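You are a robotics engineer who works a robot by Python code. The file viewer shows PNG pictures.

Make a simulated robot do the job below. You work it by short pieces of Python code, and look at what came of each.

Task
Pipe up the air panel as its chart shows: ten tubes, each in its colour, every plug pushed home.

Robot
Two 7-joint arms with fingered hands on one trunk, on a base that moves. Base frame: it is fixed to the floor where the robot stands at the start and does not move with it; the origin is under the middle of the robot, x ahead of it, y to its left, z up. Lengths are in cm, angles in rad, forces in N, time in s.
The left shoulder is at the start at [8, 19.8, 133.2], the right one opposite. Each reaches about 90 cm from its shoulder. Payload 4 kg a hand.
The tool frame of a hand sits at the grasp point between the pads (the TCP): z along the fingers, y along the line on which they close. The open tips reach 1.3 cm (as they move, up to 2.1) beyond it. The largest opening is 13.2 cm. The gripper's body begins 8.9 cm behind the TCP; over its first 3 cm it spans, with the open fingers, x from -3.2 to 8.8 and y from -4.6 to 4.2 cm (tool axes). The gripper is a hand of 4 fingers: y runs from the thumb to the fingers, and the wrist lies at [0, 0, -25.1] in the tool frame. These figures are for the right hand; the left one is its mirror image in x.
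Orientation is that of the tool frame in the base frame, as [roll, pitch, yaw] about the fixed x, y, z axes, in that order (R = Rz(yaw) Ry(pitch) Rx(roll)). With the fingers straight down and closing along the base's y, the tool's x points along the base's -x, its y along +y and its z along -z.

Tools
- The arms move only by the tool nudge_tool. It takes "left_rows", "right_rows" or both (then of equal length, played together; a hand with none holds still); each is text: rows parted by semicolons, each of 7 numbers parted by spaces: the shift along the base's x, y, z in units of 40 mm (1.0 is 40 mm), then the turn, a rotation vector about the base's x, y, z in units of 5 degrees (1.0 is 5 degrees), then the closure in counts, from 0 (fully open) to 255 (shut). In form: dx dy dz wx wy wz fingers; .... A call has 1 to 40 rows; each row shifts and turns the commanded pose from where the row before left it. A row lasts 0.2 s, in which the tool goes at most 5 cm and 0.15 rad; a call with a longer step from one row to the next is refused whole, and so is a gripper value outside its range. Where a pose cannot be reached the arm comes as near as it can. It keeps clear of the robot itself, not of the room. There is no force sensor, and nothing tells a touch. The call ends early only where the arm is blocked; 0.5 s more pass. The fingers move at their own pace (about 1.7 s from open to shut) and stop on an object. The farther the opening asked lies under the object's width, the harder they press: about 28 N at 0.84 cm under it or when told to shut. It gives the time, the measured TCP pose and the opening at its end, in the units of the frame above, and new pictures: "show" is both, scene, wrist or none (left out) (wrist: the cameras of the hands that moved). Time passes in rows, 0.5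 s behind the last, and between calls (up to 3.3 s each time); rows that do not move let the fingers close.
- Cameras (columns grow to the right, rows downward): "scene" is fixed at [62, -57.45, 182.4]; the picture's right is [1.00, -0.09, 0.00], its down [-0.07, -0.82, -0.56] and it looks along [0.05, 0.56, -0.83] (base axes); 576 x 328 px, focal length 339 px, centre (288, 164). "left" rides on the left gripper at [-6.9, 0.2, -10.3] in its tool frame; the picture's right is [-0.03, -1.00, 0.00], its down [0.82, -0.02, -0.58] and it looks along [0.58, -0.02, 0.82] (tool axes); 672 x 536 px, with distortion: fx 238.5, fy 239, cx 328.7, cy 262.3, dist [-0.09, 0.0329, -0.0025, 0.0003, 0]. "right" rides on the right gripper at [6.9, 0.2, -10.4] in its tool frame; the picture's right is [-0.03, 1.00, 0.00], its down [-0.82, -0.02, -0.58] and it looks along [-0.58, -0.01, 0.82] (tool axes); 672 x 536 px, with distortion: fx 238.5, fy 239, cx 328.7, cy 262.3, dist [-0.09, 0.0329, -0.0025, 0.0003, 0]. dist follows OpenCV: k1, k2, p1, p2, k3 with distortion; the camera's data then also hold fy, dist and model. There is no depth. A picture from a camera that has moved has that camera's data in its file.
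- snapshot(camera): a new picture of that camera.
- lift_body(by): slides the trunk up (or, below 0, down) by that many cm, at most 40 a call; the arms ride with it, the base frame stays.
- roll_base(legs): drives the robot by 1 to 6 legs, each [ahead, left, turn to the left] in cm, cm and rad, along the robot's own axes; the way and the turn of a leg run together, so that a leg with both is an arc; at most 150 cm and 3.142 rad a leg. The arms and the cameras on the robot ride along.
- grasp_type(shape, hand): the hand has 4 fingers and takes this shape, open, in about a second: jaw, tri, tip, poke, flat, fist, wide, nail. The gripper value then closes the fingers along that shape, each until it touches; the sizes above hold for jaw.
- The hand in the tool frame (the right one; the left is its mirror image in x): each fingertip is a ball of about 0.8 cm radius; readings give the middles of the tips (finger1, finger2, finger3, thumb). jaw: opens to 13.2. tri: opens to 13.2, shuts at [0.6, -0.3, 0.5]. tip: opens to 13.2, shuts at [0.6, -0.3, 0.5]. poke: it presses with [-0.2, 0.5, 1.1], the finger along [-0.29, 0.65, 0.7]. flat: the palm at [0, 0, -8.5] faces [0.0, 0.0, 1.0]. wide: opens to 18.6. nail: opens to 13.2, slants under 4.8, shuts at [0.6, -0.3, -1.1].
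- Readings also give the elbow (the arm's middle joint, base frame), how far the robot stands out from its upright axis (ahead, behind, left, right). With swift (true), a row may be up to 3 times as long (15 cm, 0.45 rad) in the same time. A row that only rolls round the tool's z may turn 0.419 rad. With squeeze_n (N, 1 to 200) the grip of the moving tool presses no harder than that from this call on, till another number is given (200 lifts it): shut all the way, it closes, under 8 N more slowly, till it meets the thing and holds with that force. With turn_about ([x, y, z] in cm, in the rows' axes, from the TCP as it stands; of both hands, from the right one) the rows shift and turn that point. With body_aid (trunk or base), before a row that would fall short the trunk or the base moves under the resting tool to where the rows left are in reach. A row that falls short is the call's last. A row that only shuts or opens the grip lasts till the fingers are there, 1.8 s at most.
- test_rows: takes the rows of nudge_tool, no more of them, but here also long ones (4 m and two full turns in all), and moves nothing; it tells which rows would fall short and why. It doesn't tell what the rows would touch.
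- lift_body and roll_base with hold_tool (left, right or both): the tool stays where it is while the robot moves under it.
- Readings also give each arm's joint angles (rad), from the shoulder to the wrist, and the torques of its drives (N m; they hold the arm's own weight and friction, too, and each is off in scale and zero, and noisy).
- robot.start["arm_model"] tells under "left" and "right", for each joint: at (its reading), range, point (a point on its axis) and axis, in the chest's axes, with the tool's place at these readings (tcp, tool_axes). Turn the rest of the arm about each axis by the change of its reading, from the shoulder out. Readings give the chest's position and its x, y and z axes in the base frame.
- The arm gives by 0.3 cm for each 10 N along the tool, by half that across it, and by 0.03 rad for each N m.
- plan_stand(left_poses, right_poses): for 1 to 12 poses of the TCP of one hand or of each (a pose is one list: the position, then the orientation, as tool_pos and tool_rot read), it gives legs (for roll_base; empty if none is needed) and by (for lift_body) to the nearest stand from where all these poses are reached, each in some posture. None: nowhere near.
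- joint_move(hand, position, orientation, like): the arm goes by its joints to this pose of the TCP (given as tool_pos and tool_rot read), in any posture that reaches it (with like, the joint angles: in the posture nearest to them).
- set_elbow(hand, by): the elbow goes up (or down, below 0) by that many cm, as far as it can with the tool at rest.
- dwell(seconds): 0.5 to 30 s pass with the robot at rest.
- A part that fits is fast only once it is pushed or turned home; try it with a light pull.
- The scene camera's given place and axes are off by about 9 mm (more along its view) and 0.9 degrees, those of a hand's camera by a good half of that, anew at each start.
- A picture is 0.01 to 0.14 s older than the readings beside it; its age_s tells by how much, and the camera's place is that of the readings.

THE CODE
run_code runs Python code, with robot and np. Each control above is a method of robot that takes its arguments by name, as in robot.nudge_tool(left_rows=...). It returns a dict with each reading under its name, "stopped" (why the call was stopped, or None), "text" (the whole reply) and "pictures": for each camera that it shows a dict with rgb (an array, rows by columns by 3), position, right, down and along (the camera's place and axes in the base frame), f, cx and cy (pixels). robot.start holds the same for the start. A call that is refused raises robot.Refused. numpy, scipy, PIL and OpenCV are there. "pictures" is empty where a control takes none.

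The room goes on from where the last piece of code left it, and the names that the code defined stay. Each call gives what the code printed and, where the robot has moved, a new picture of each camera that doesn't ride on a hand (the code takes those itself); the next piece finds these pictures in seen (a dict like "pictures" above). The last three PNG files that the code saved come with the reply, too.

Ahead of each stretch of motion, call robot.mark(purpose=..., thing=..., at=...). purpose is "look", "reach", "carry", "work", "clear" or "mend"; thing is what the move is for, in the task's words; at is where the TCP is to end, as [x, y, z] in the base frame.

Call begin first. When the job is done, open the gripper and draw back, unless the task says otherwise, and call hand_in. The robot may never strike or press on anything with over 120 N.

Request:
begin()

```text
The code runs in /workdir/runs/start0.
t: 0.0
left_tool_pos: [35.2, 16.52, 98.67]
left_tool_rot: [-3.141, -0.001, -3.141]
left_finger_gap: 13.17
left_shape: jaw
left_fingertips: [[-1.81, 7.38, 0.49], [1.84, 7.39, 0.43], [1.74, -7.4, 0.51], [-1.81, -7.4, 0.43]]
left_joint angles: [-0.119, -1.026, 1.66, 1.412, 1.904, 2.8, -2.69]
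left_joint torques: [1.36, 4.51, 10.51, 6.43, 0.05, -0.02, 0.0]
left_elbow: [6.58, 19.56, 113.28]
right_tool_pos: [37.07, -11.7, 98.69]
right_tool_rot: [3.141, 0.001, -3.141]
right_finger_gap: 13.17
right_shape: jaw
right_fingertips: [[1.82, 7.32, 0.47], [-1.8, 7.45, 0.48], [-1.81, -7.37, 0.55], [1.76, -7.43, 0.56]]
right_joint angles: [-0.274, -0.862, 1.628, 1.295, 1.847, 2.861, 0.55]
right_joint torques: [-0.29, 4.14, 11.54, 5.6, 0.09, 0.02, 0.03]
right_elbow: [9.39, -19.68, 112.63]
trunk travel left (down, up): [-74.2, 9.8]
robot x, y, heading: [-0.38, 0.01, 0.002]
stands out: [44.6, 27.5, 27.5, 29.9]
chest position: [0.06, -0.05, 133.27]
chest axes: [[1.0, 0.0, -0.0009], [0.0, 1.0, -0.0001], [0.0009, 0.0001, 1.0]]
at 0 s; pictures: scene
```

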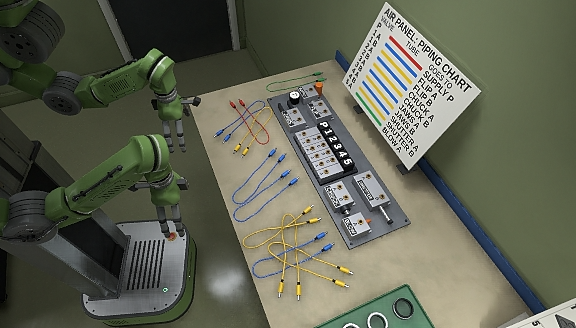

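```python
from PIL import Image
import cv2, json
print(robot.start.keys())
for k,v in robot.start.items():
    if k not in('pictures','text'): print(k, v)
p=robot.start['pictures']['scene']
print({k:v for k,v in p.items() if k!='rgb'})
Image.fromarray(p['rgb']).resize((1728,984),Image.LANCZOS).save('scene.png')
for c in ('left','right'):
    r=robot.snapshot(camera=c)
    q=r['pictures'][c]
    print({k:v for k,v in q.items() if k!='rgb'})
    Image.fromarray(q['rgb']).resize((1344,1072),Image.LANCZOS).save(c+'.png')
```

```text
dict_keys(['stopped', 'text', 't', 'left_tool_pos', 'left_tool_rot', 'left_finger_gap', 'left_shape', 'left_fingertips', 'left_joint angles', 'left_joint torques', 'left_elbow', 'right_tool_pos', 'right_tool_rot', 'right_finger_gap', 'right_shape', 'right_fingertips', 'right_joint angles', 'right_joint torques', 'right_elbow', 'trunk travel left (down, up)', 'robot x, y, heading', 'stands out', 'chest position', 'chest axes', 'pictures', 'arm_model'])
stopped None
t 0.0
left_tool_pos [35.2, 16.52, 98.67]
left_tool_rot [-3.141, -0.001, -3.141]
left_finger_gap 13.17
left_shape jaw
left_fingertips [[-1.81, 7.38, 0.49], [1.84, 7.39, 0.43], [1.74, -7.4, 0.51], [-1.81, -7.4, 0.43]]
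left_joint angles [-0.119, -1.026, 1.66, 1.412, 1.904, 2.8, -2.69]
left_joint torques [1.36, 4.51, 10.51, 6.43, 0.05, -0.02, 0.0]
left_elbow [6.58, 19.56, 113.28]
right_tool_pos [37.07, -11.7, 98.69]
right_tool_rot [3.141, 0.001, -3.141]
right_finger_gap 13.17
right_shape jaw
right_fingertips [[1.82, 7.32, 0.47], [-1.8, 7.45, 0.48], [-1.81, -7.37, 0.55], [1.76, -7.43, 0.56]]
right_joint angles [-0.274, -0.862, 1.628, 1.295, 1.847, 2.861, 0.55]
right_joint torques [-0.29, 4.14, 11.54, 5.6, 0.09, 0.02, 0.03]
right_elbow [9.39, -19.68, 112.63]
trunk travel left (down, up) [-74.2, 9.8]
robot x, y, heading [-0.38, 0.01, 0.002]
stands out [44.6, 27.5, 27.5, 29.9]
chest position [0.06, -0.05, 133.27]
chest axes [[1.0, 0.0, -0.0009], [0.0, 1.0, -0.0001], [0.0009, 0.0001, 1.0]]
arm_model {'left': {'at': [-0.11886, -1.02713, 1.65998, 1.41215, 1.9045, 2.79881, -2.6892], 'range': [[-1.8675, 1.8675], [-1.15192, 2.16421], [-0.45379, 1.65806], [0.03491, 2.56563], [-2.86234, 2.86234], [-2.86234, 2.86234], [-3.00197, 3.00197]], 'point': [[7.88, 19.74, 10.03], [7.89, 19.74, 0.02], [-6.38, 21.45, -8.68], [6.38, 19.93, -20.08], [16.64, 18.7, -18.82], [34.96, 16.51, -9.33], [34.97, 16.51, -16.33]], 'axis': [[-0.0009, -0.0001, 1.0], [-0.1186, -0.9929, -0.0002], [-0.1186, -0.9929, -0.0002], [-0.1186, -0.9929, -0.0002], [-0.883, 0.1055, -0.4573], [-0.7796, 0.3786, 0.4989], [-0.0014, 0.0004, 1.0]], 'slides': [False, False, False, False, False, False, False], 'tcp': [35.0, 16.5, -34.46], 'tool_axes': [[-1.0, -0.0002, -0.0014], [-0.0002, 1.0, -0.0004], [0.0014, -0.0004, -1.0]]}, 'right': {'at': [-0.27349, -0.86289, 1.62822, 1.29503, 1.84708, 2.86007, 0.54978], 'range': [[-1.8675, 1.8675], [-1.15192, 2.16421], [-0.45379, 1.65806], [0.03491, 2.56563], [-2.86234, 2.86234], [-2.86234, 2.86234], [-3.00197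, 3.00197]], 'point': [[7.88, -19.76, 10.02], [7.89, -19.76, 0.02], [-4.39, -23.21, -10.91], [9.32, -19.36, -20.51], [19.25, -16.58, -19.09], [36.87, -11.63, -9.32], [36.88, -11.63, -16.32]], 'axis': [[0.0009, 0.0001, -1.0], [0.2702, -0.9628, 0.0002], [0.2702, -0.9628, 0.0002], [0.2702, -0.9628, 0.0002], [0.8493, 0.2384, 0.471], [0.7388, 0.4525, -0.4994], [0.001, 0.0002, -1.0]], 'slides': [False, False, False, False, False, False, False], 'tcp': [36.9, -11.63, -34.46], 'tool_axes': [[-1.0, 0.0001, -0.001], [0.0001, 1.0, 0.0002], [0.001, 0.0002, -1.0]]}}
{'position': array([ 62.  , -57.45, 182.4 ]), 'right': array([ 0.9959, -0.0906,  0.    ]), 'down': array([-0.0748, -0.8225, -0.5638]), 'along': array([ 0.051 ,  0.5614, -0.8259]), 'f': 339.2, 'cx': 288.0, 'cy': 164.0, 'age_s': 0.025}
{'position': array([ 41.99,  16.76, 108.95]), 'right': array([ 2.520e-02, -9.997e-01, -4.000e-04]), 'down': array([-0.8163, -0.0207,  0.5772]), 'along': array([-0.5771, -0.0143, -0.8166]), 'f': 238.5, 'cx': 328.7, 'cy': 262.3, 'fy': 239.0, 'dist': array([-0.09  ,  0.0329, -0.0025,  0.0003,  0.    ]), 'model': 'radial', 'age_s': 0.041}
{'position': array([ 30.17, -11.56, 108.94]), 'right': array([2.560e-02, 9.997e-01, 2.000e-04]), 'down': array([ 0.8161, -0.021 ,  0.5776]), 'along': array([ 0.5774, -0.0146, -0.8163]), 'f': 238.5, 'cx': 328.7, 'cy': 262.3, 'fy': 239.0, 'dist': array([-0.09  ,  0.0329, -0.0025,  0.0003,  0.    ]), 'model': 'radial', 'age_s': 0.027}
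at 0 s; pictures: scene.png, left.png, right.png
```

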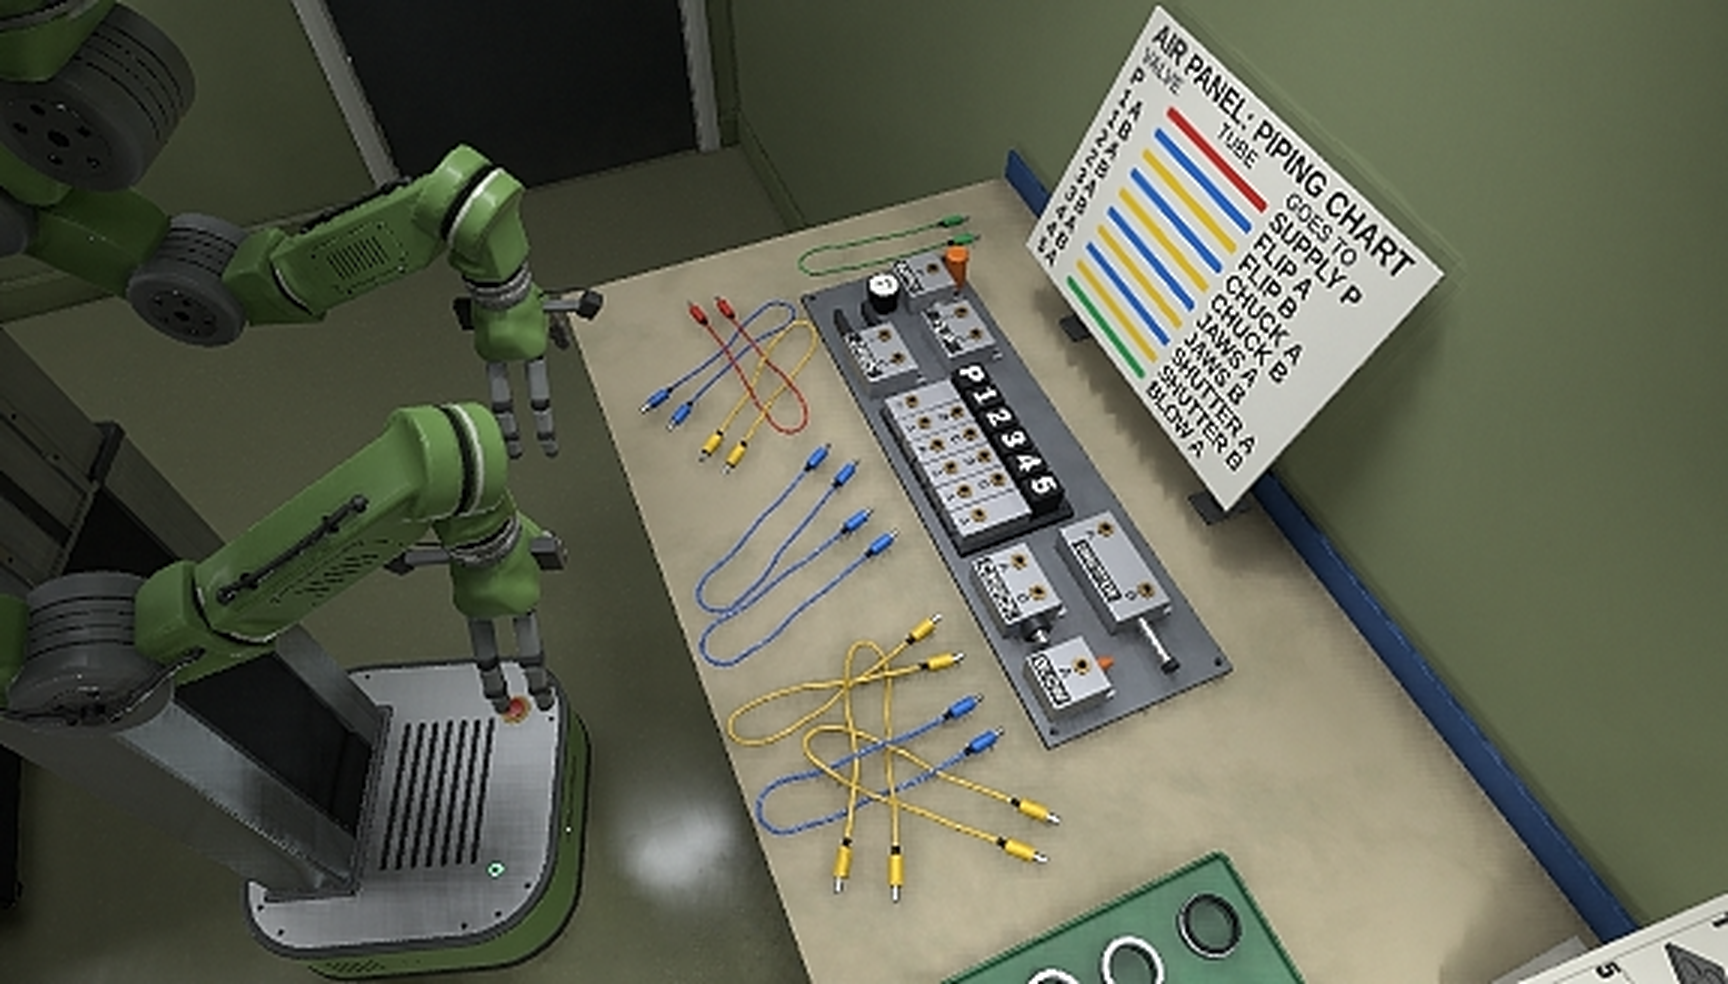

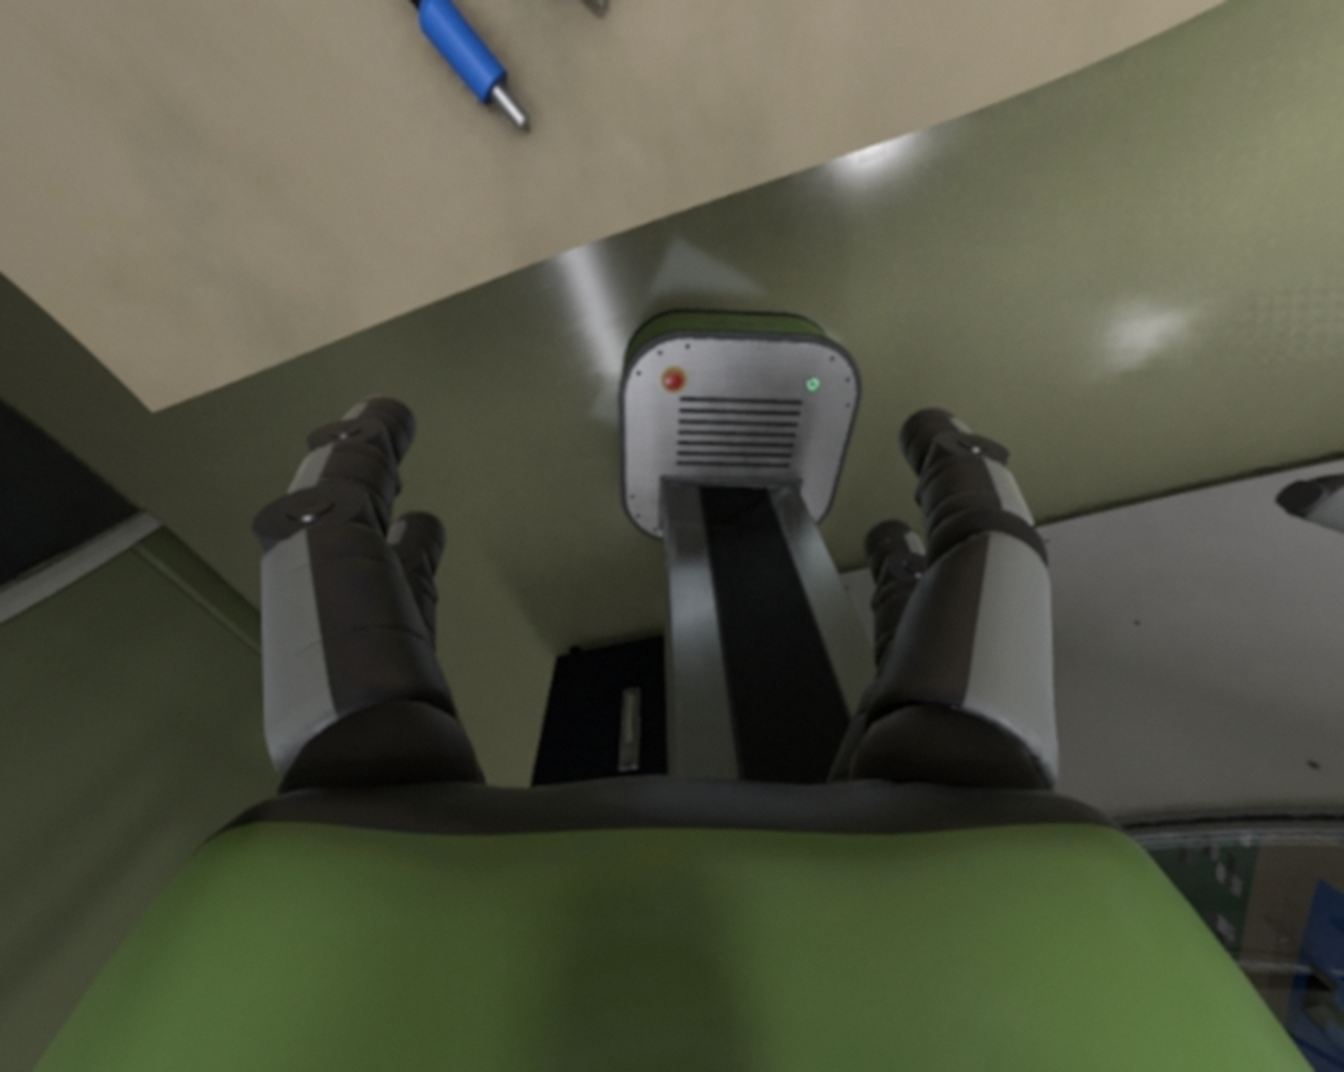

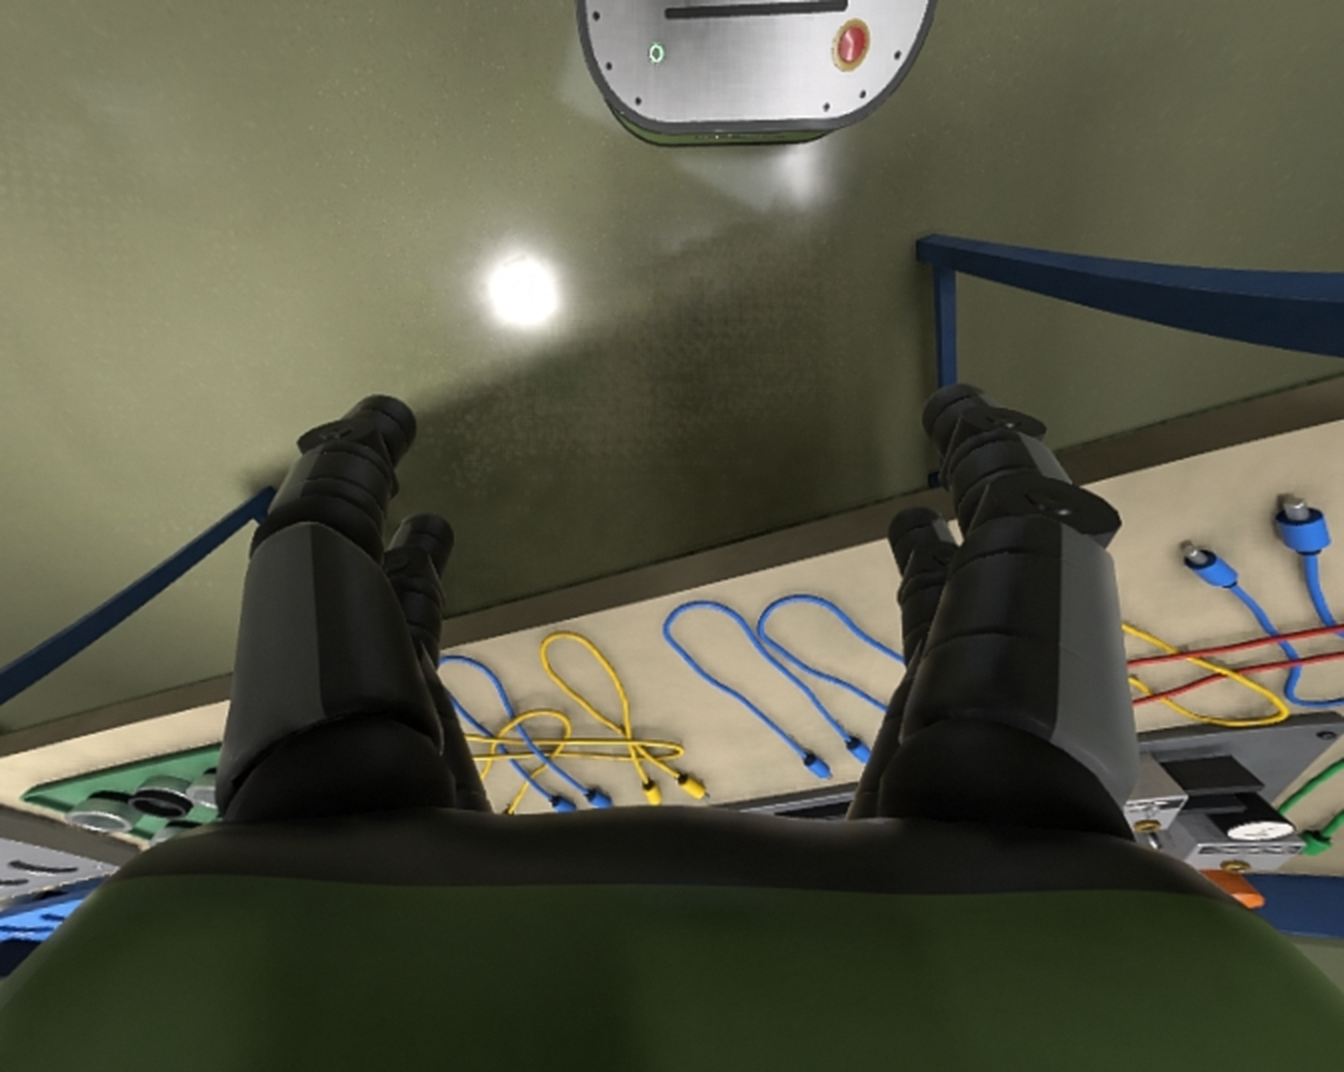

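```python
ims=[]
for i in range(8):
    r=robot.snapshot(camera='scene'); ims.append(r['pictures']['scene']['rgb'].astype(float))
print(r['text'])
avg=np.mean(ims,0)
print(np.std(ims,0).mean())
SC0=avg.copy()
def crop(img,x0,y0,x1,y1,s,name,grid=False):
    a=np.clip(img,0,255).astype(np.uint8)[y0:y1,x0:x1]
    b=cv2.resize(a,None,fx=s,fy=s,interpolation=cv2.INTER_CUBIC)
    Image.fromarray(b).save(name)
crop(avg,335,0,490,175,7,'a.png')
crop(avg,260,65,420,255,7,'b.png')
crop(avg,205,90,365,310,6,'c.png')
```

```text
taken
0.6872181478807228
at 0 s; pictures: a.png, b.png, c.png
```

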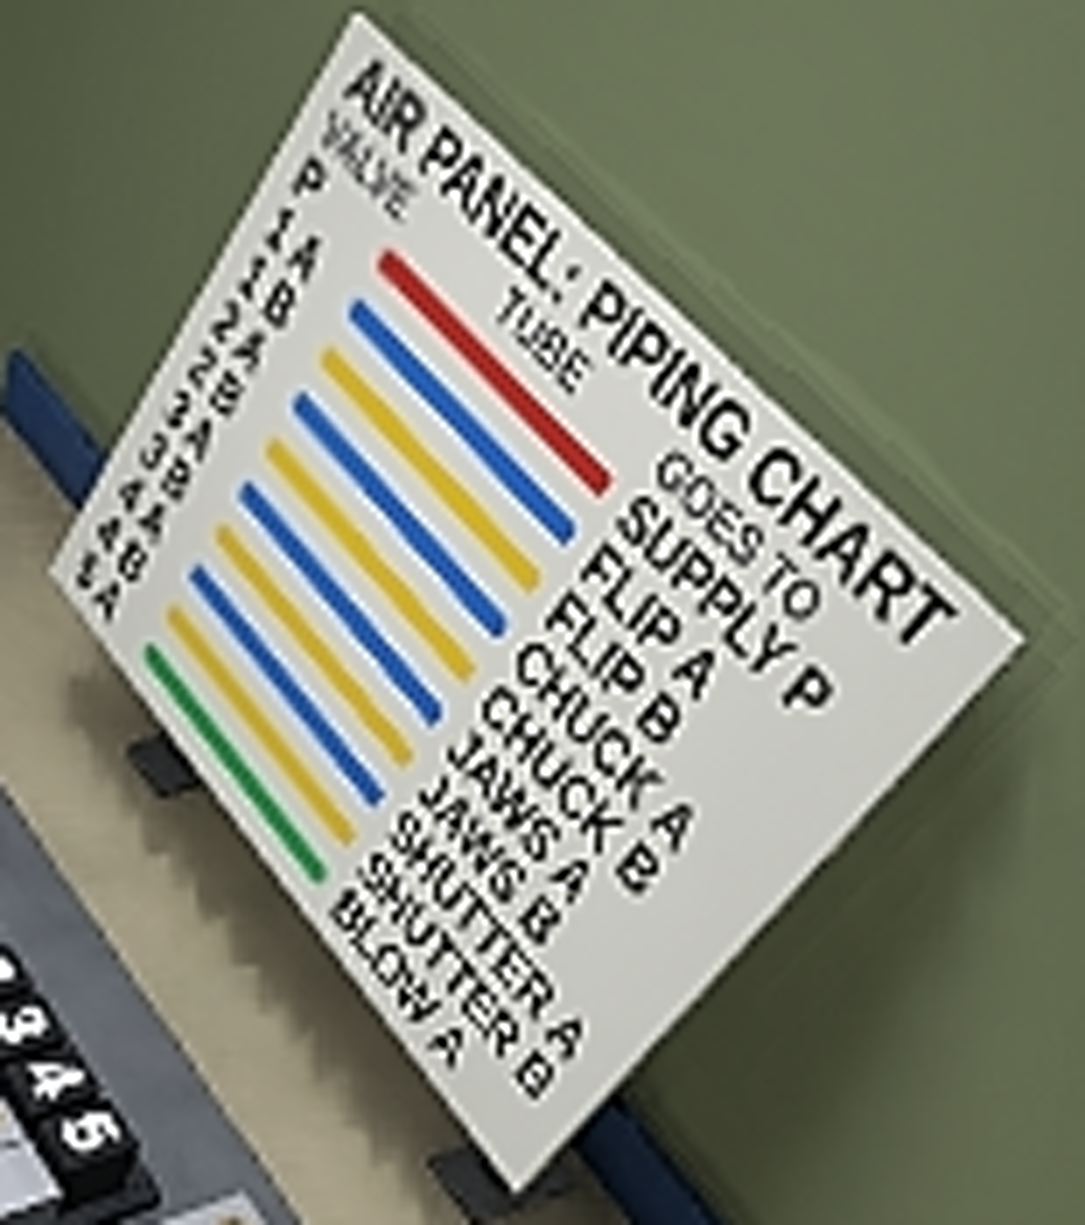

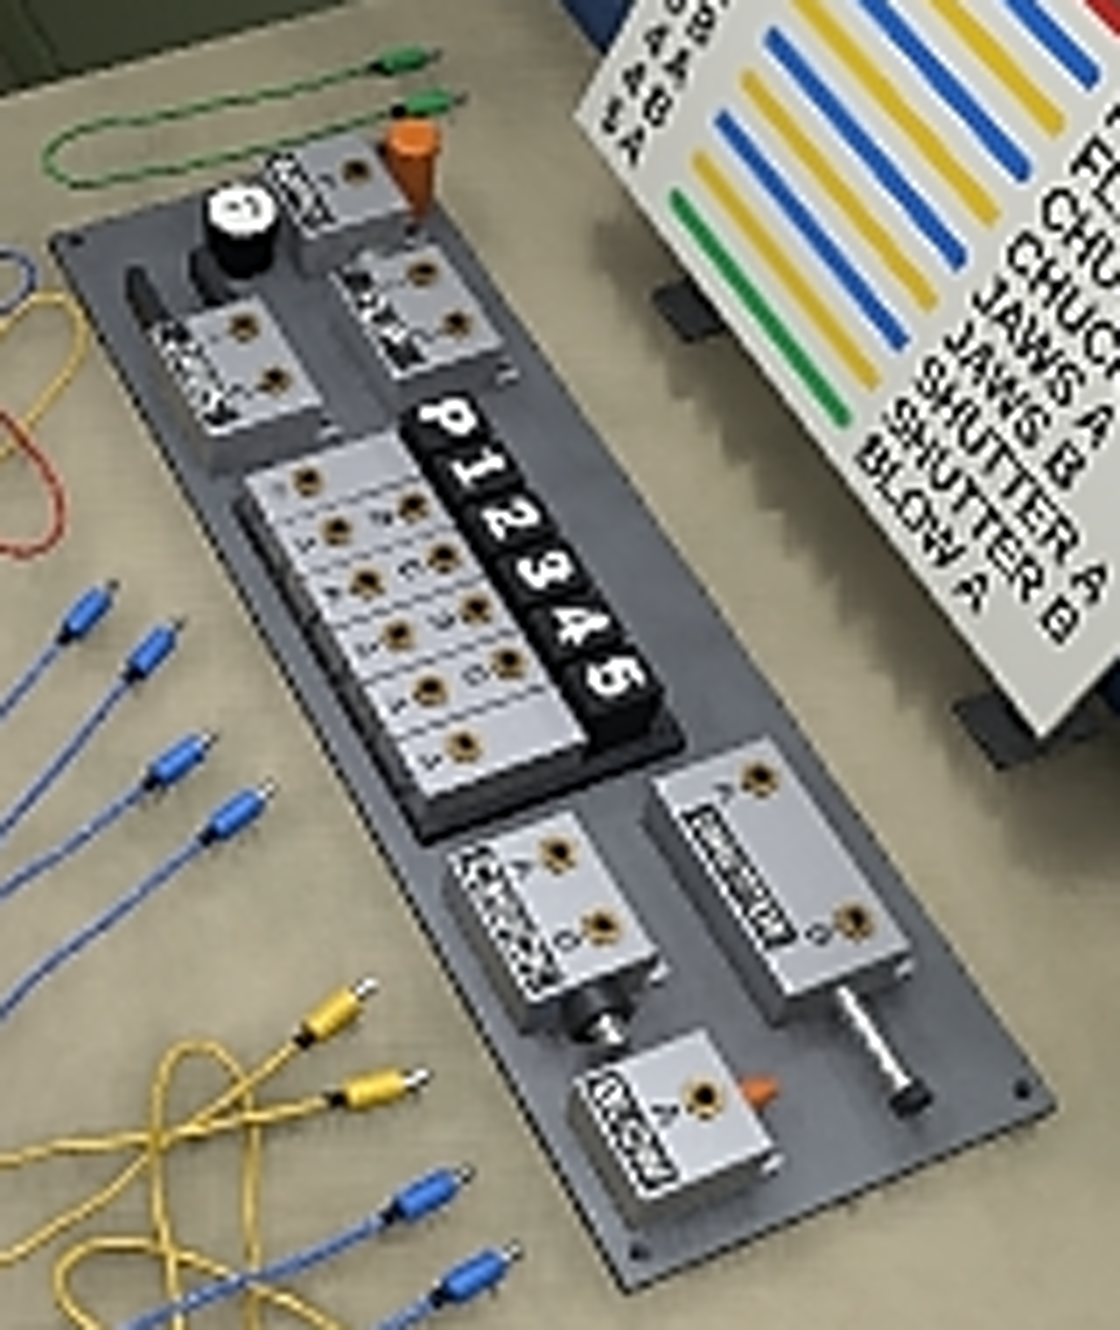

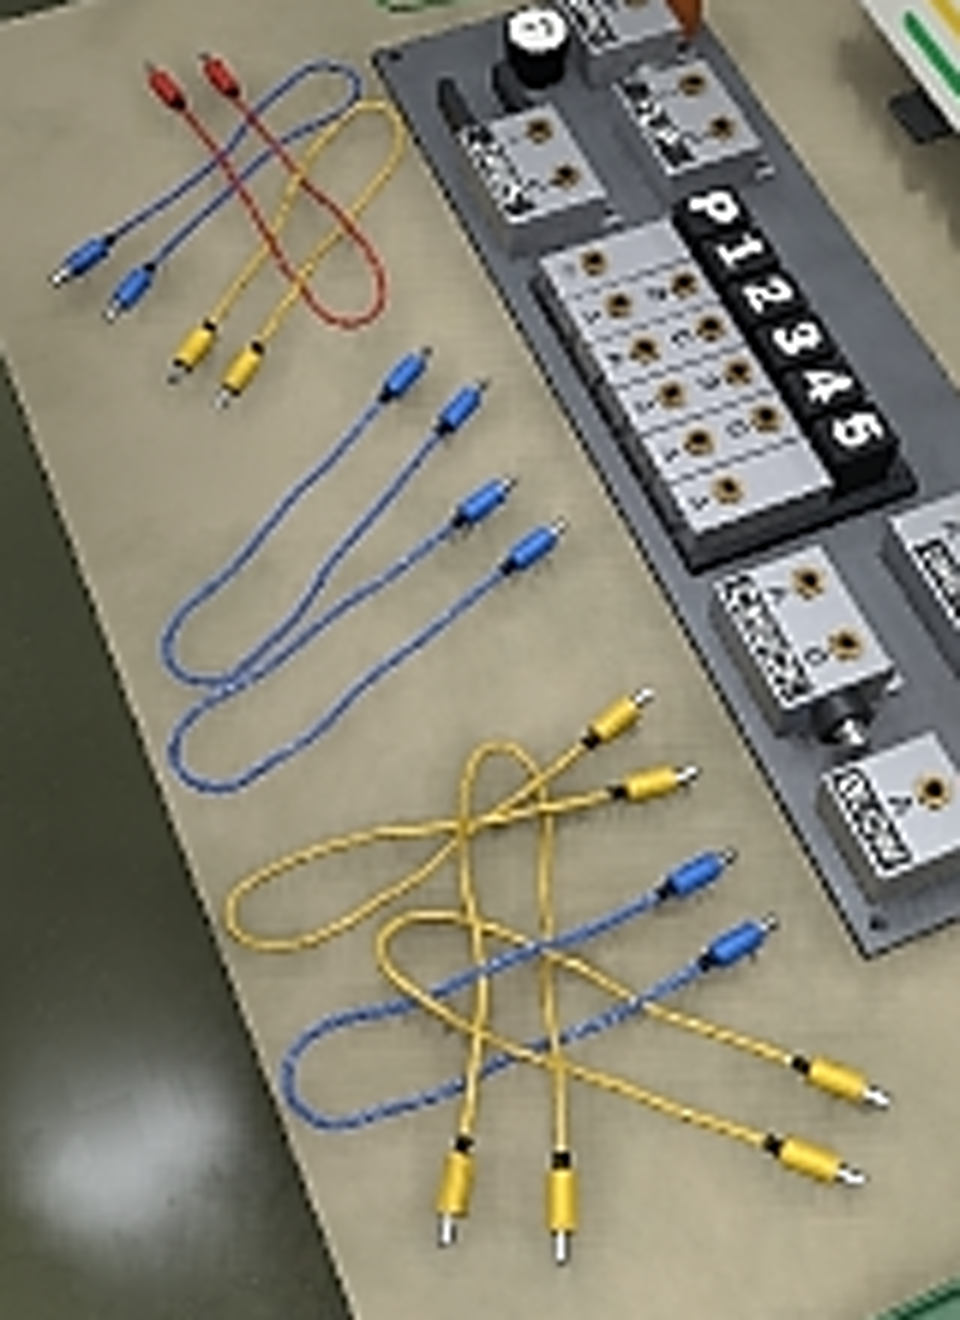

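```python
lib = r'''
import numpy as np, cv2
from PIL import Image, ImageDraw
from scipy.spatial.transform import Rotation as Rot
def camR(p): 
    R=np.array([p['right'],p['down'],p['along']],float).T
    U,S,Vt=np.linalg.svd(R); return U@Vt
def camK(p): return np.array([[p['f'],0,p['cx']],[0,p.get('fy',p['f']),p['cy']],[0,0,1.]])
def camD(p): return np.array(p.get('dist',np.zeros(5)),float)
def ray(p,uv):
    uv=np.array(uv,float).reshape(-1,1,2)
    n=cv2.undistortPointsIter(uv,camK(p),camD(p),None,None,(cv2.TERM_CRITERIA_COUNT|cv2.TERM_CRITERIA_EPS,50,1e-9)).reshape(-1,2)
    d=np.c_[n,np.ones(len(n))]@camR(p).T
    d/=np.linalg.norm(d,axis=1)[:,None]
    return d[0] if len(d)==1 else d
def proj(p,X):
    X=np.array(X,float); one=X.ndim==1
    c=(X.reshape(-1,3)-np.array(p['position']))@camR(p)
    z=np.maximum(c[:,2],1e-3)
    x=c[:,0]/z;y=c[:,1]/z;k1,k2,p1,p2,k3=camD(p);r2=x*x+y*y
    g=1+k1*r2+k2*r2*r2+k3*r2**3
    xd=x*g+2*p1*x*y+p2*(r2+2*x*x); yd=y*g+p1*(r2+2*y*y)+2*p2*x*y
    o=np.c_[p['f']*xd+p['cx'],p.get('fy',p['f'])*yd+p['cy']]
    return o[0] if one else o
def onz(p,uv,z):
    d=ray(p,uv);o=np.array(p['position'],float)
    if d.ndim==1: return o+d*(z-o[2])/d[2]
    return o+d*((z-o[2])/d[:,2])[:,None]
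def tri(obs):
    A=np.zeros((3,3));b=np.zeros(3)
    for p,uv in obs:
        d=ray(p,uv);M=np.eye(3)-np.outer(d,d);A+=M;b+=M@np.array(p['position'])
    X=np.linalg.solve(A,b)
    return X,[np.round(proj(p,X)-uv,1) for p,uv in obs]
def plane_view(p,o,u,v,w,h,s,img=None):
    # picture of the plane o+a*u+b*v, a in 0..w (right), b in 0..h (down), s px per cm
    a,b=np.meshgrid(np.arange(int(w*s))/s,np.arange(int(h*s))/s)
    X=np.array(o)+a[...,None]*np.array(u)+b[...,None]*np.array(v)
    uv=proj(p,X.reshape(-1,3)).reshape(a.shape+(2,)).astype(np.float32)
    im=p['rgb'] if img is None else img
    return cv2.remap(np.clip(im,0,255).astype(np.uint8),uv[...,0],uv[...,1],cv2.INTER_CUBIC)
def crop(img,x0,y0,x1,y1,s,name=None,grid=0):
    x0=max(int(x0),0);y0=max(int(y0),0);x1=int(x1);y1=int(y1)
    a=np.clip(img,0,255).astype(np.uint8)[y0:y1,x0:x1]
    b=Image.fromarray(cv2.resize(a,None,fx=s,fy=s,interpolation=cv2.INTER_CUBIC))
    if grid:
        d=ImageDraw.Draw(b)
        for x in range((x0//grid+1)*grid,x1,grid):
            X=(x-x0+.5)*s-.5; d.line([X,0,X,8],fill=(255,0,255)); d.text((X+2,8),str(x),fill=(255,0,255))
        for y in range((y0//grid+1)*grid,y1,grid):
            Y=(y-y0+.5)*s-.5; d.line([0,Y,8,Y],fill=(255,0,255)); d.text((10,Y-5),str(y),fill=(255,0,255))
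    if name: b.save(name)
    return b
def unit(v): v=np.array(v,float); return v/np.linalg.norm(v)
'''
open('lib.py','w').write(lib); exec(lib)
np.set_printoptions(precision=2,suppress=True,linewidth=150)
S0=dict(robot.start['pictures']['scene']); S0['rgb']=SC0
L0=robot.snapshot(camera='left')['pictures']['left']; R0=robot.snapshot(camera='right')['pictures']['right']
# blue plug tips
def sc(x,y): return (205+(x+.5)/6-.5,90+(y+.5)/6-.5)
print(tri([(S0,sc(54,279)),(L0,(262,63)),(R0,(646,251))]))
print(tri([(L0,(262,63)),(R0,(646,251))]))
print(tri([(S0,sc(110,317)),(L0,(300,5)),(R0,(594,273))]))
print(tri([(L0,(300,5)),(R0,(594,273))]))
print(tri([(S0,sc(534,547)),(R0,(408,383))]))
print(tri([(S0,sc(650,782)),(R0,(326,397))]))
print(tri([(S0,(189.5,97.5)),(L0,(76,205))]))
```

```text
(array([43.39, 20.68, 89.3 ]), [array([ 1.9, -1.5]), array([8.6, 9.9]), array([ 1.5, -1.9])])
(array([43.9 , 21.29, 88.96]), [array([-0.2,  0.8]), array([-0.5,  0.3])])
(array([46.44, 18.12, 88.76]), [array([ 1.4, -1.8]), array([8.6, 7.8]), array([-0.3, -2.7])])
(array([46.86, 18.62, 88.63]), [array([ 0.4, -1.9]), array([ 0.6, -0.6])])
(array([69.  ,  0.11, 88.92]), [array([-0.2, -1.8]), array([-3.5, -1.7])])
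(array([ 73.63, -13.85,  88.67]), [array([ 0.4, -2.6]), array([-3.8, -2.3])])
(array([30.91, 47.3 , 82.54]), [array([ 0.3, -0.4]), array([2.2, 0.8])])
at 0 s; pictures: none, as the robot has not moved
```

```python
def topview(p,z,x0,x1,y0,y1,s,name,step=5,img=None):
    im=Image.fromarray(plane_view(p,[x1,y1,z],[0,-1,0],[-1,0,0],y1-y0,x1-x0,s,img))
    d=ImageDraw.Draw(im)
    for x in np.arange(np.ceil(x0/step)*step,x1,step):
        for y in np.arange(np.ceil(y0/step)*step,y1,step):
            u,v=(y1-y)*s,(x1-x)*s; d.line([u-2,v,u+2,v],fill=(255,0,255)); d.line([u,v-2,u,v+2],fill=(255,0,255))
        d.text((2,(x1-x)*s-5),'%g'%x,fill=(255,0,255))
    for y in np.arange(np.ceil(y0/step)*step,y1,step): d.text(((y1-y)*s-5,2),'%g'%y,fill=(255,0,255))
    if name: im.save(name)
    return im
topview(S0,88.7,25,125,-55,65,12,'a.png')
# chart rectified
src=np.float32([[335+358/7,12/7],[335+1027/7,638/7],[335+515/7,1192/7],[335+50/7,570/7]])-0.43
H=cv2.getPerspectiveTransform(src,np.float32([[20,20],[920,20],[920,720],[20,720]]))
Image.fromarray(cv2.warpPerspective(SC0.astype(np.uint8),H,(940,740),flags=cv2.INTER_CUBIC)).save('b.png')
topview(S0,92.5,55,105,-25,50,20,'c.png')
```

```text
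at 0 s; pictures: a.png, b.png, c.png
```

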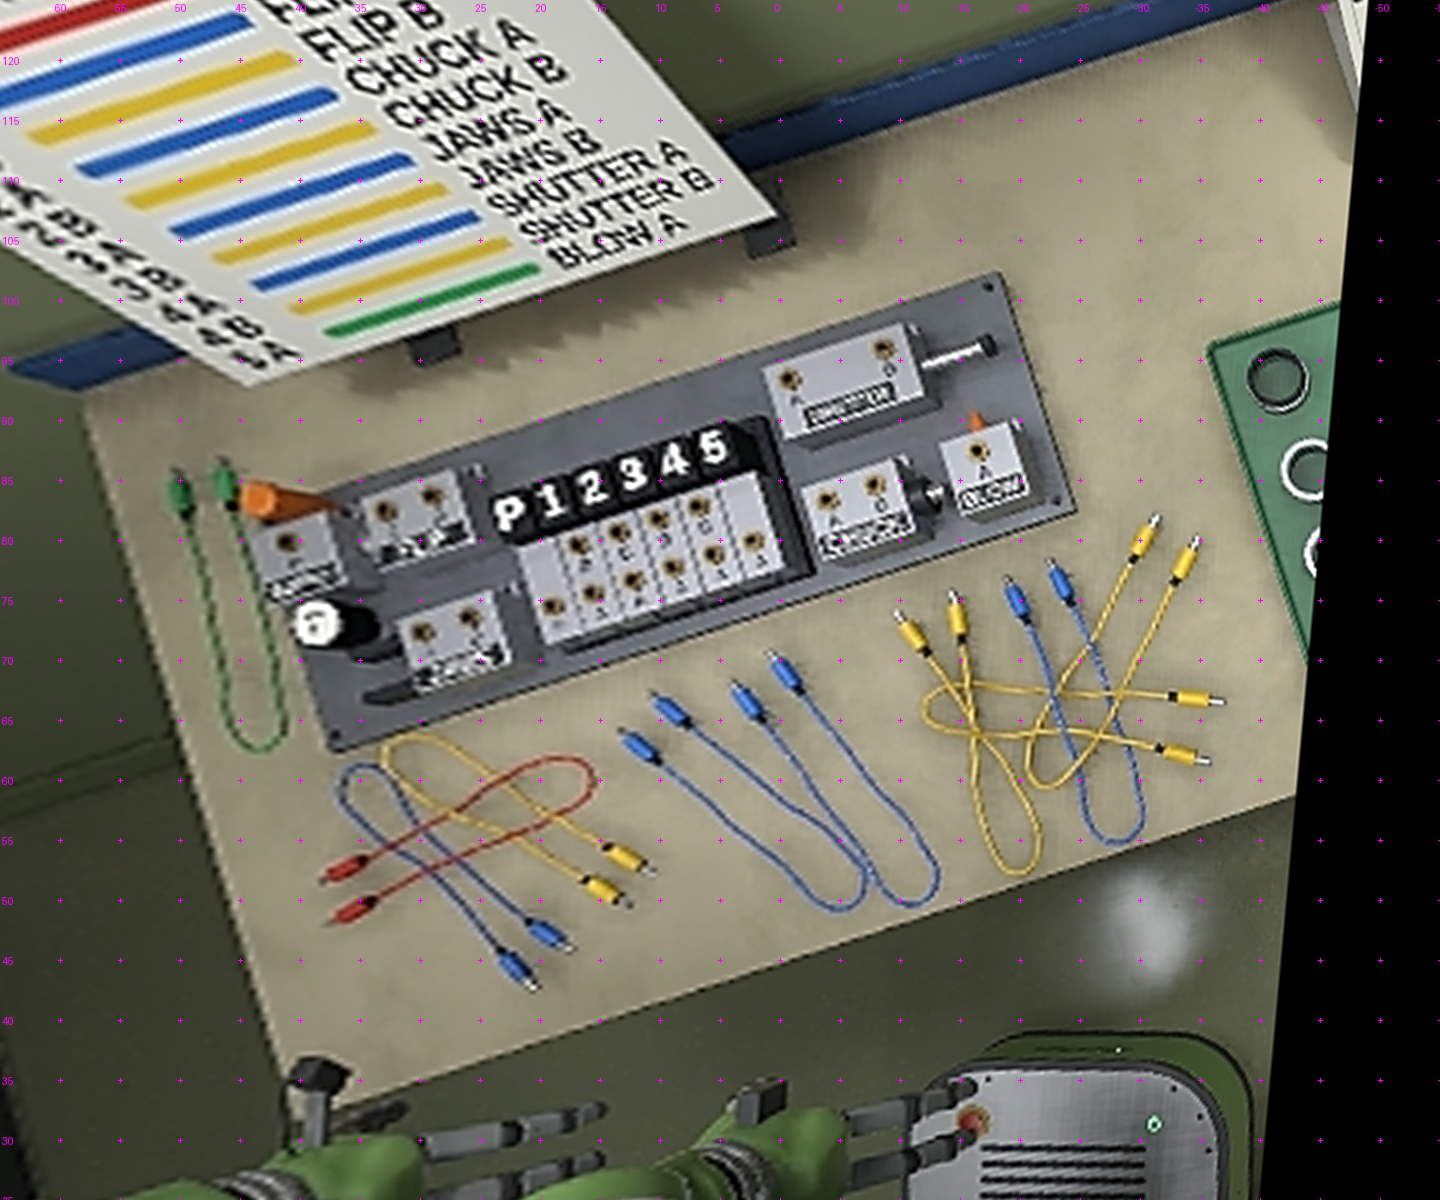

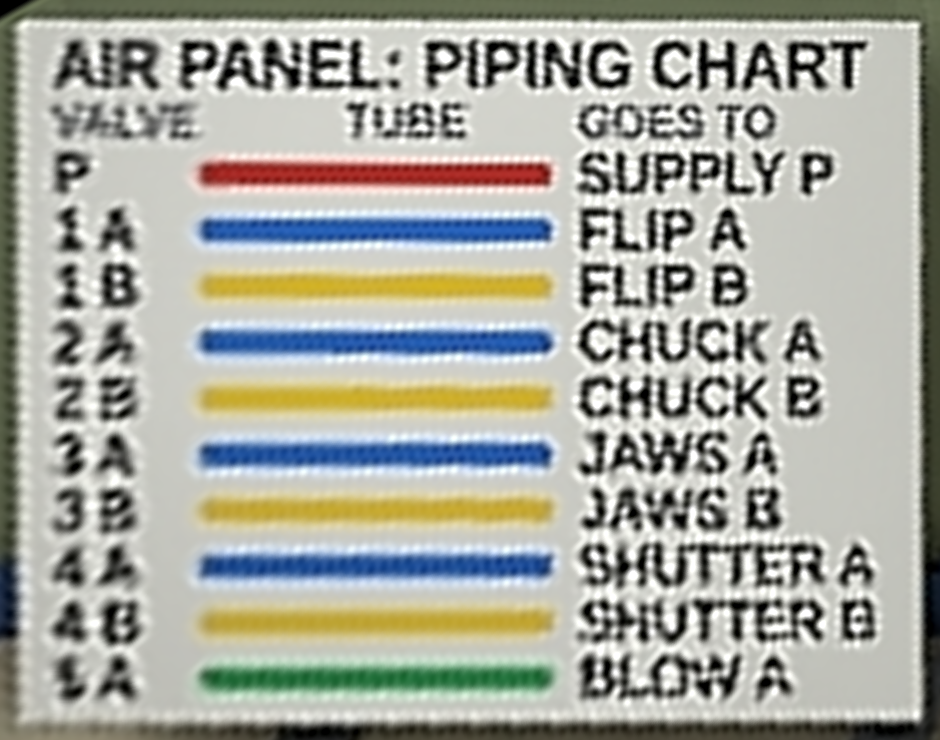

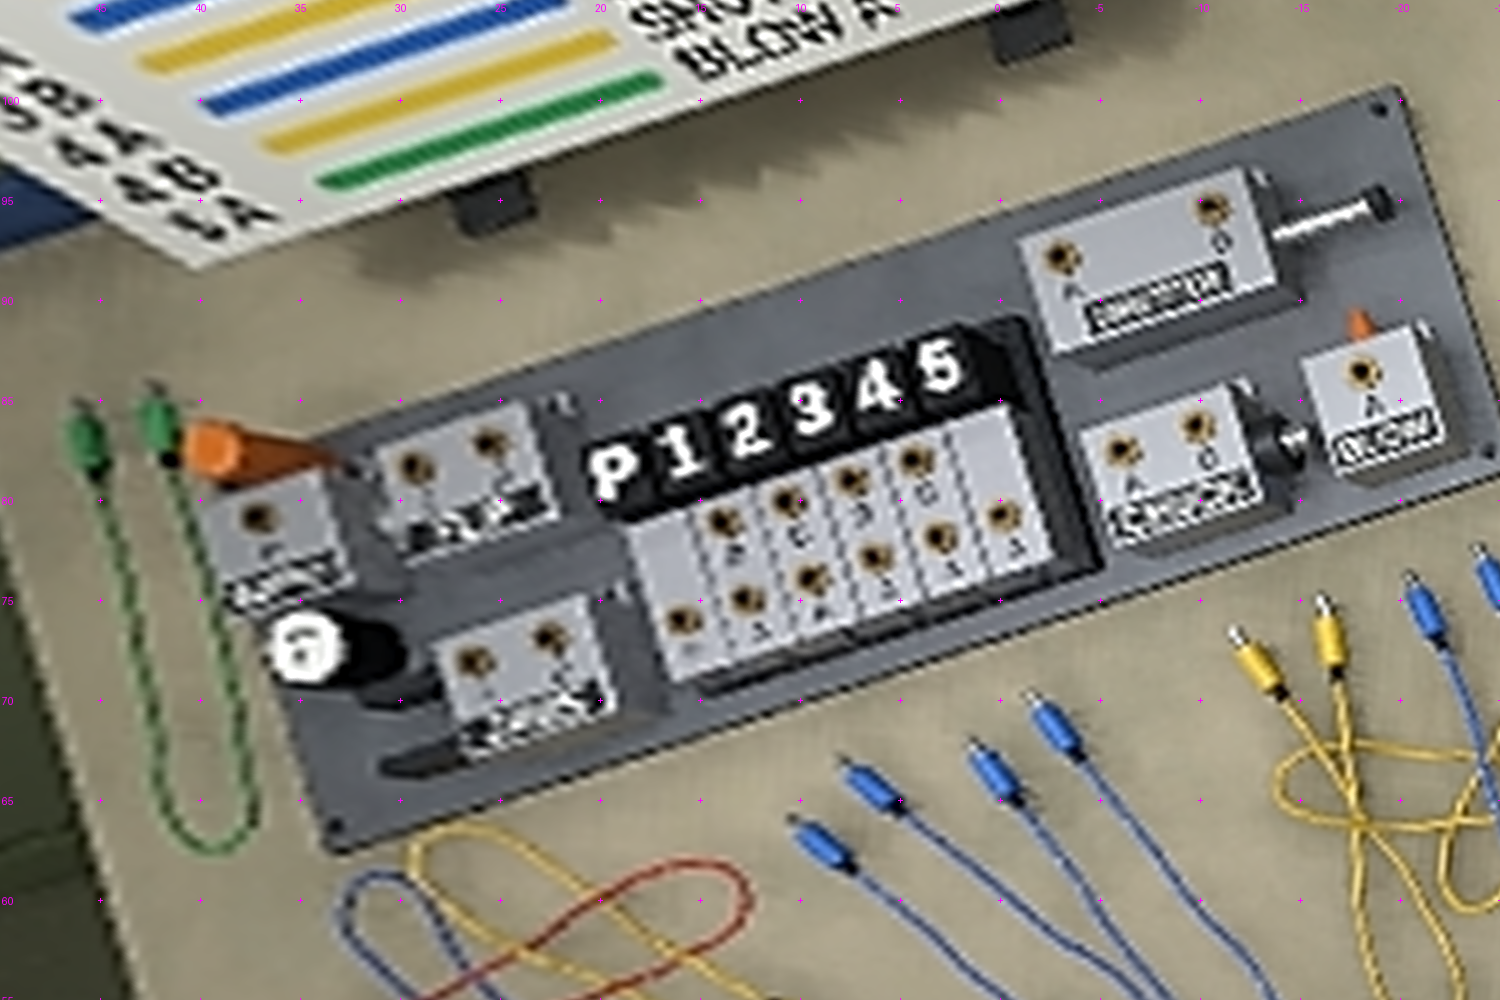

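```python
robot.mark(purpose='reach',thing='plug of the first tube',at=[37.07,-11.7,98.69])
r=robot.grasp_type(shape='tip',hand='right')
print(r['text'])
q=robot.snapshot(camera='right')['pictures']['right']
crop(q['rgb'],0,0,672,536,1.5,'a.png')
s=robot.snapshot(camera='scene')['pictures']['scene']
crop(s['rgb'],120,130,220,260,7,'b.png')
```

```text
t: 0.9
left_tool_pos: [35.19, 16.53, 98.62]
left_tool_rot: [-3.141, -0.002, -3.141]
left_finger_gap: 13.17
left_shape: jaw
left_fingertips: [[-1.81, 7.38, 0.49], [1.84, 7.39, 0.43], [1.74, -7.4, 0.51], [-1.81, -7.4, 0.43]]
left_joint angles: [-0.119, -1.026, 1.658, 1.412, 1.906, 2.798, -2.69]
left_joint torques: [1.41, 4.31, 10.52, 6.26, 0.03, -0.04, 0.04]
left_elbow: [6.58, 19.56, 113.28]
right_tool_pos: [37.05, -11.69, 98.65]
right_tool_rot: [3.141, -0.001, -3.141]
right_finger_gap: 13.17
right_shape: tip
right_fingertips: [[1.82, 7.32, 0.47], [-1.8, 7.45, 0.48], [-1.81, -7.37, 0.55], [1.76, -7.43, 0.56]]
right_joint angles: [-0.274, -0.862, 1.627, 1.295, 1.847, 2.861, 0.55]
right_joint torques: [-0.31, 4.22, 11.59, 5.56, 0.07, 0.05, 0.0]
right_elbow: [9.39, -19.68, 112.63]
trunk travel left (down, up): [-74.2, 9.8]
robot x, y, heading: [-0.38, 0.01, 0.002]
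stands out: [44.6, 27.5, 27.5, 29.9]
chest position: [0.06, -0.05, 133.27]
chest axes: [[1.0, 0.0, -0.0008], [0.0, 1.0, -0.0001], [0.0008, 0.0001, 1.0]]
at 1 s; pictures: scene, a.png, b.png
```

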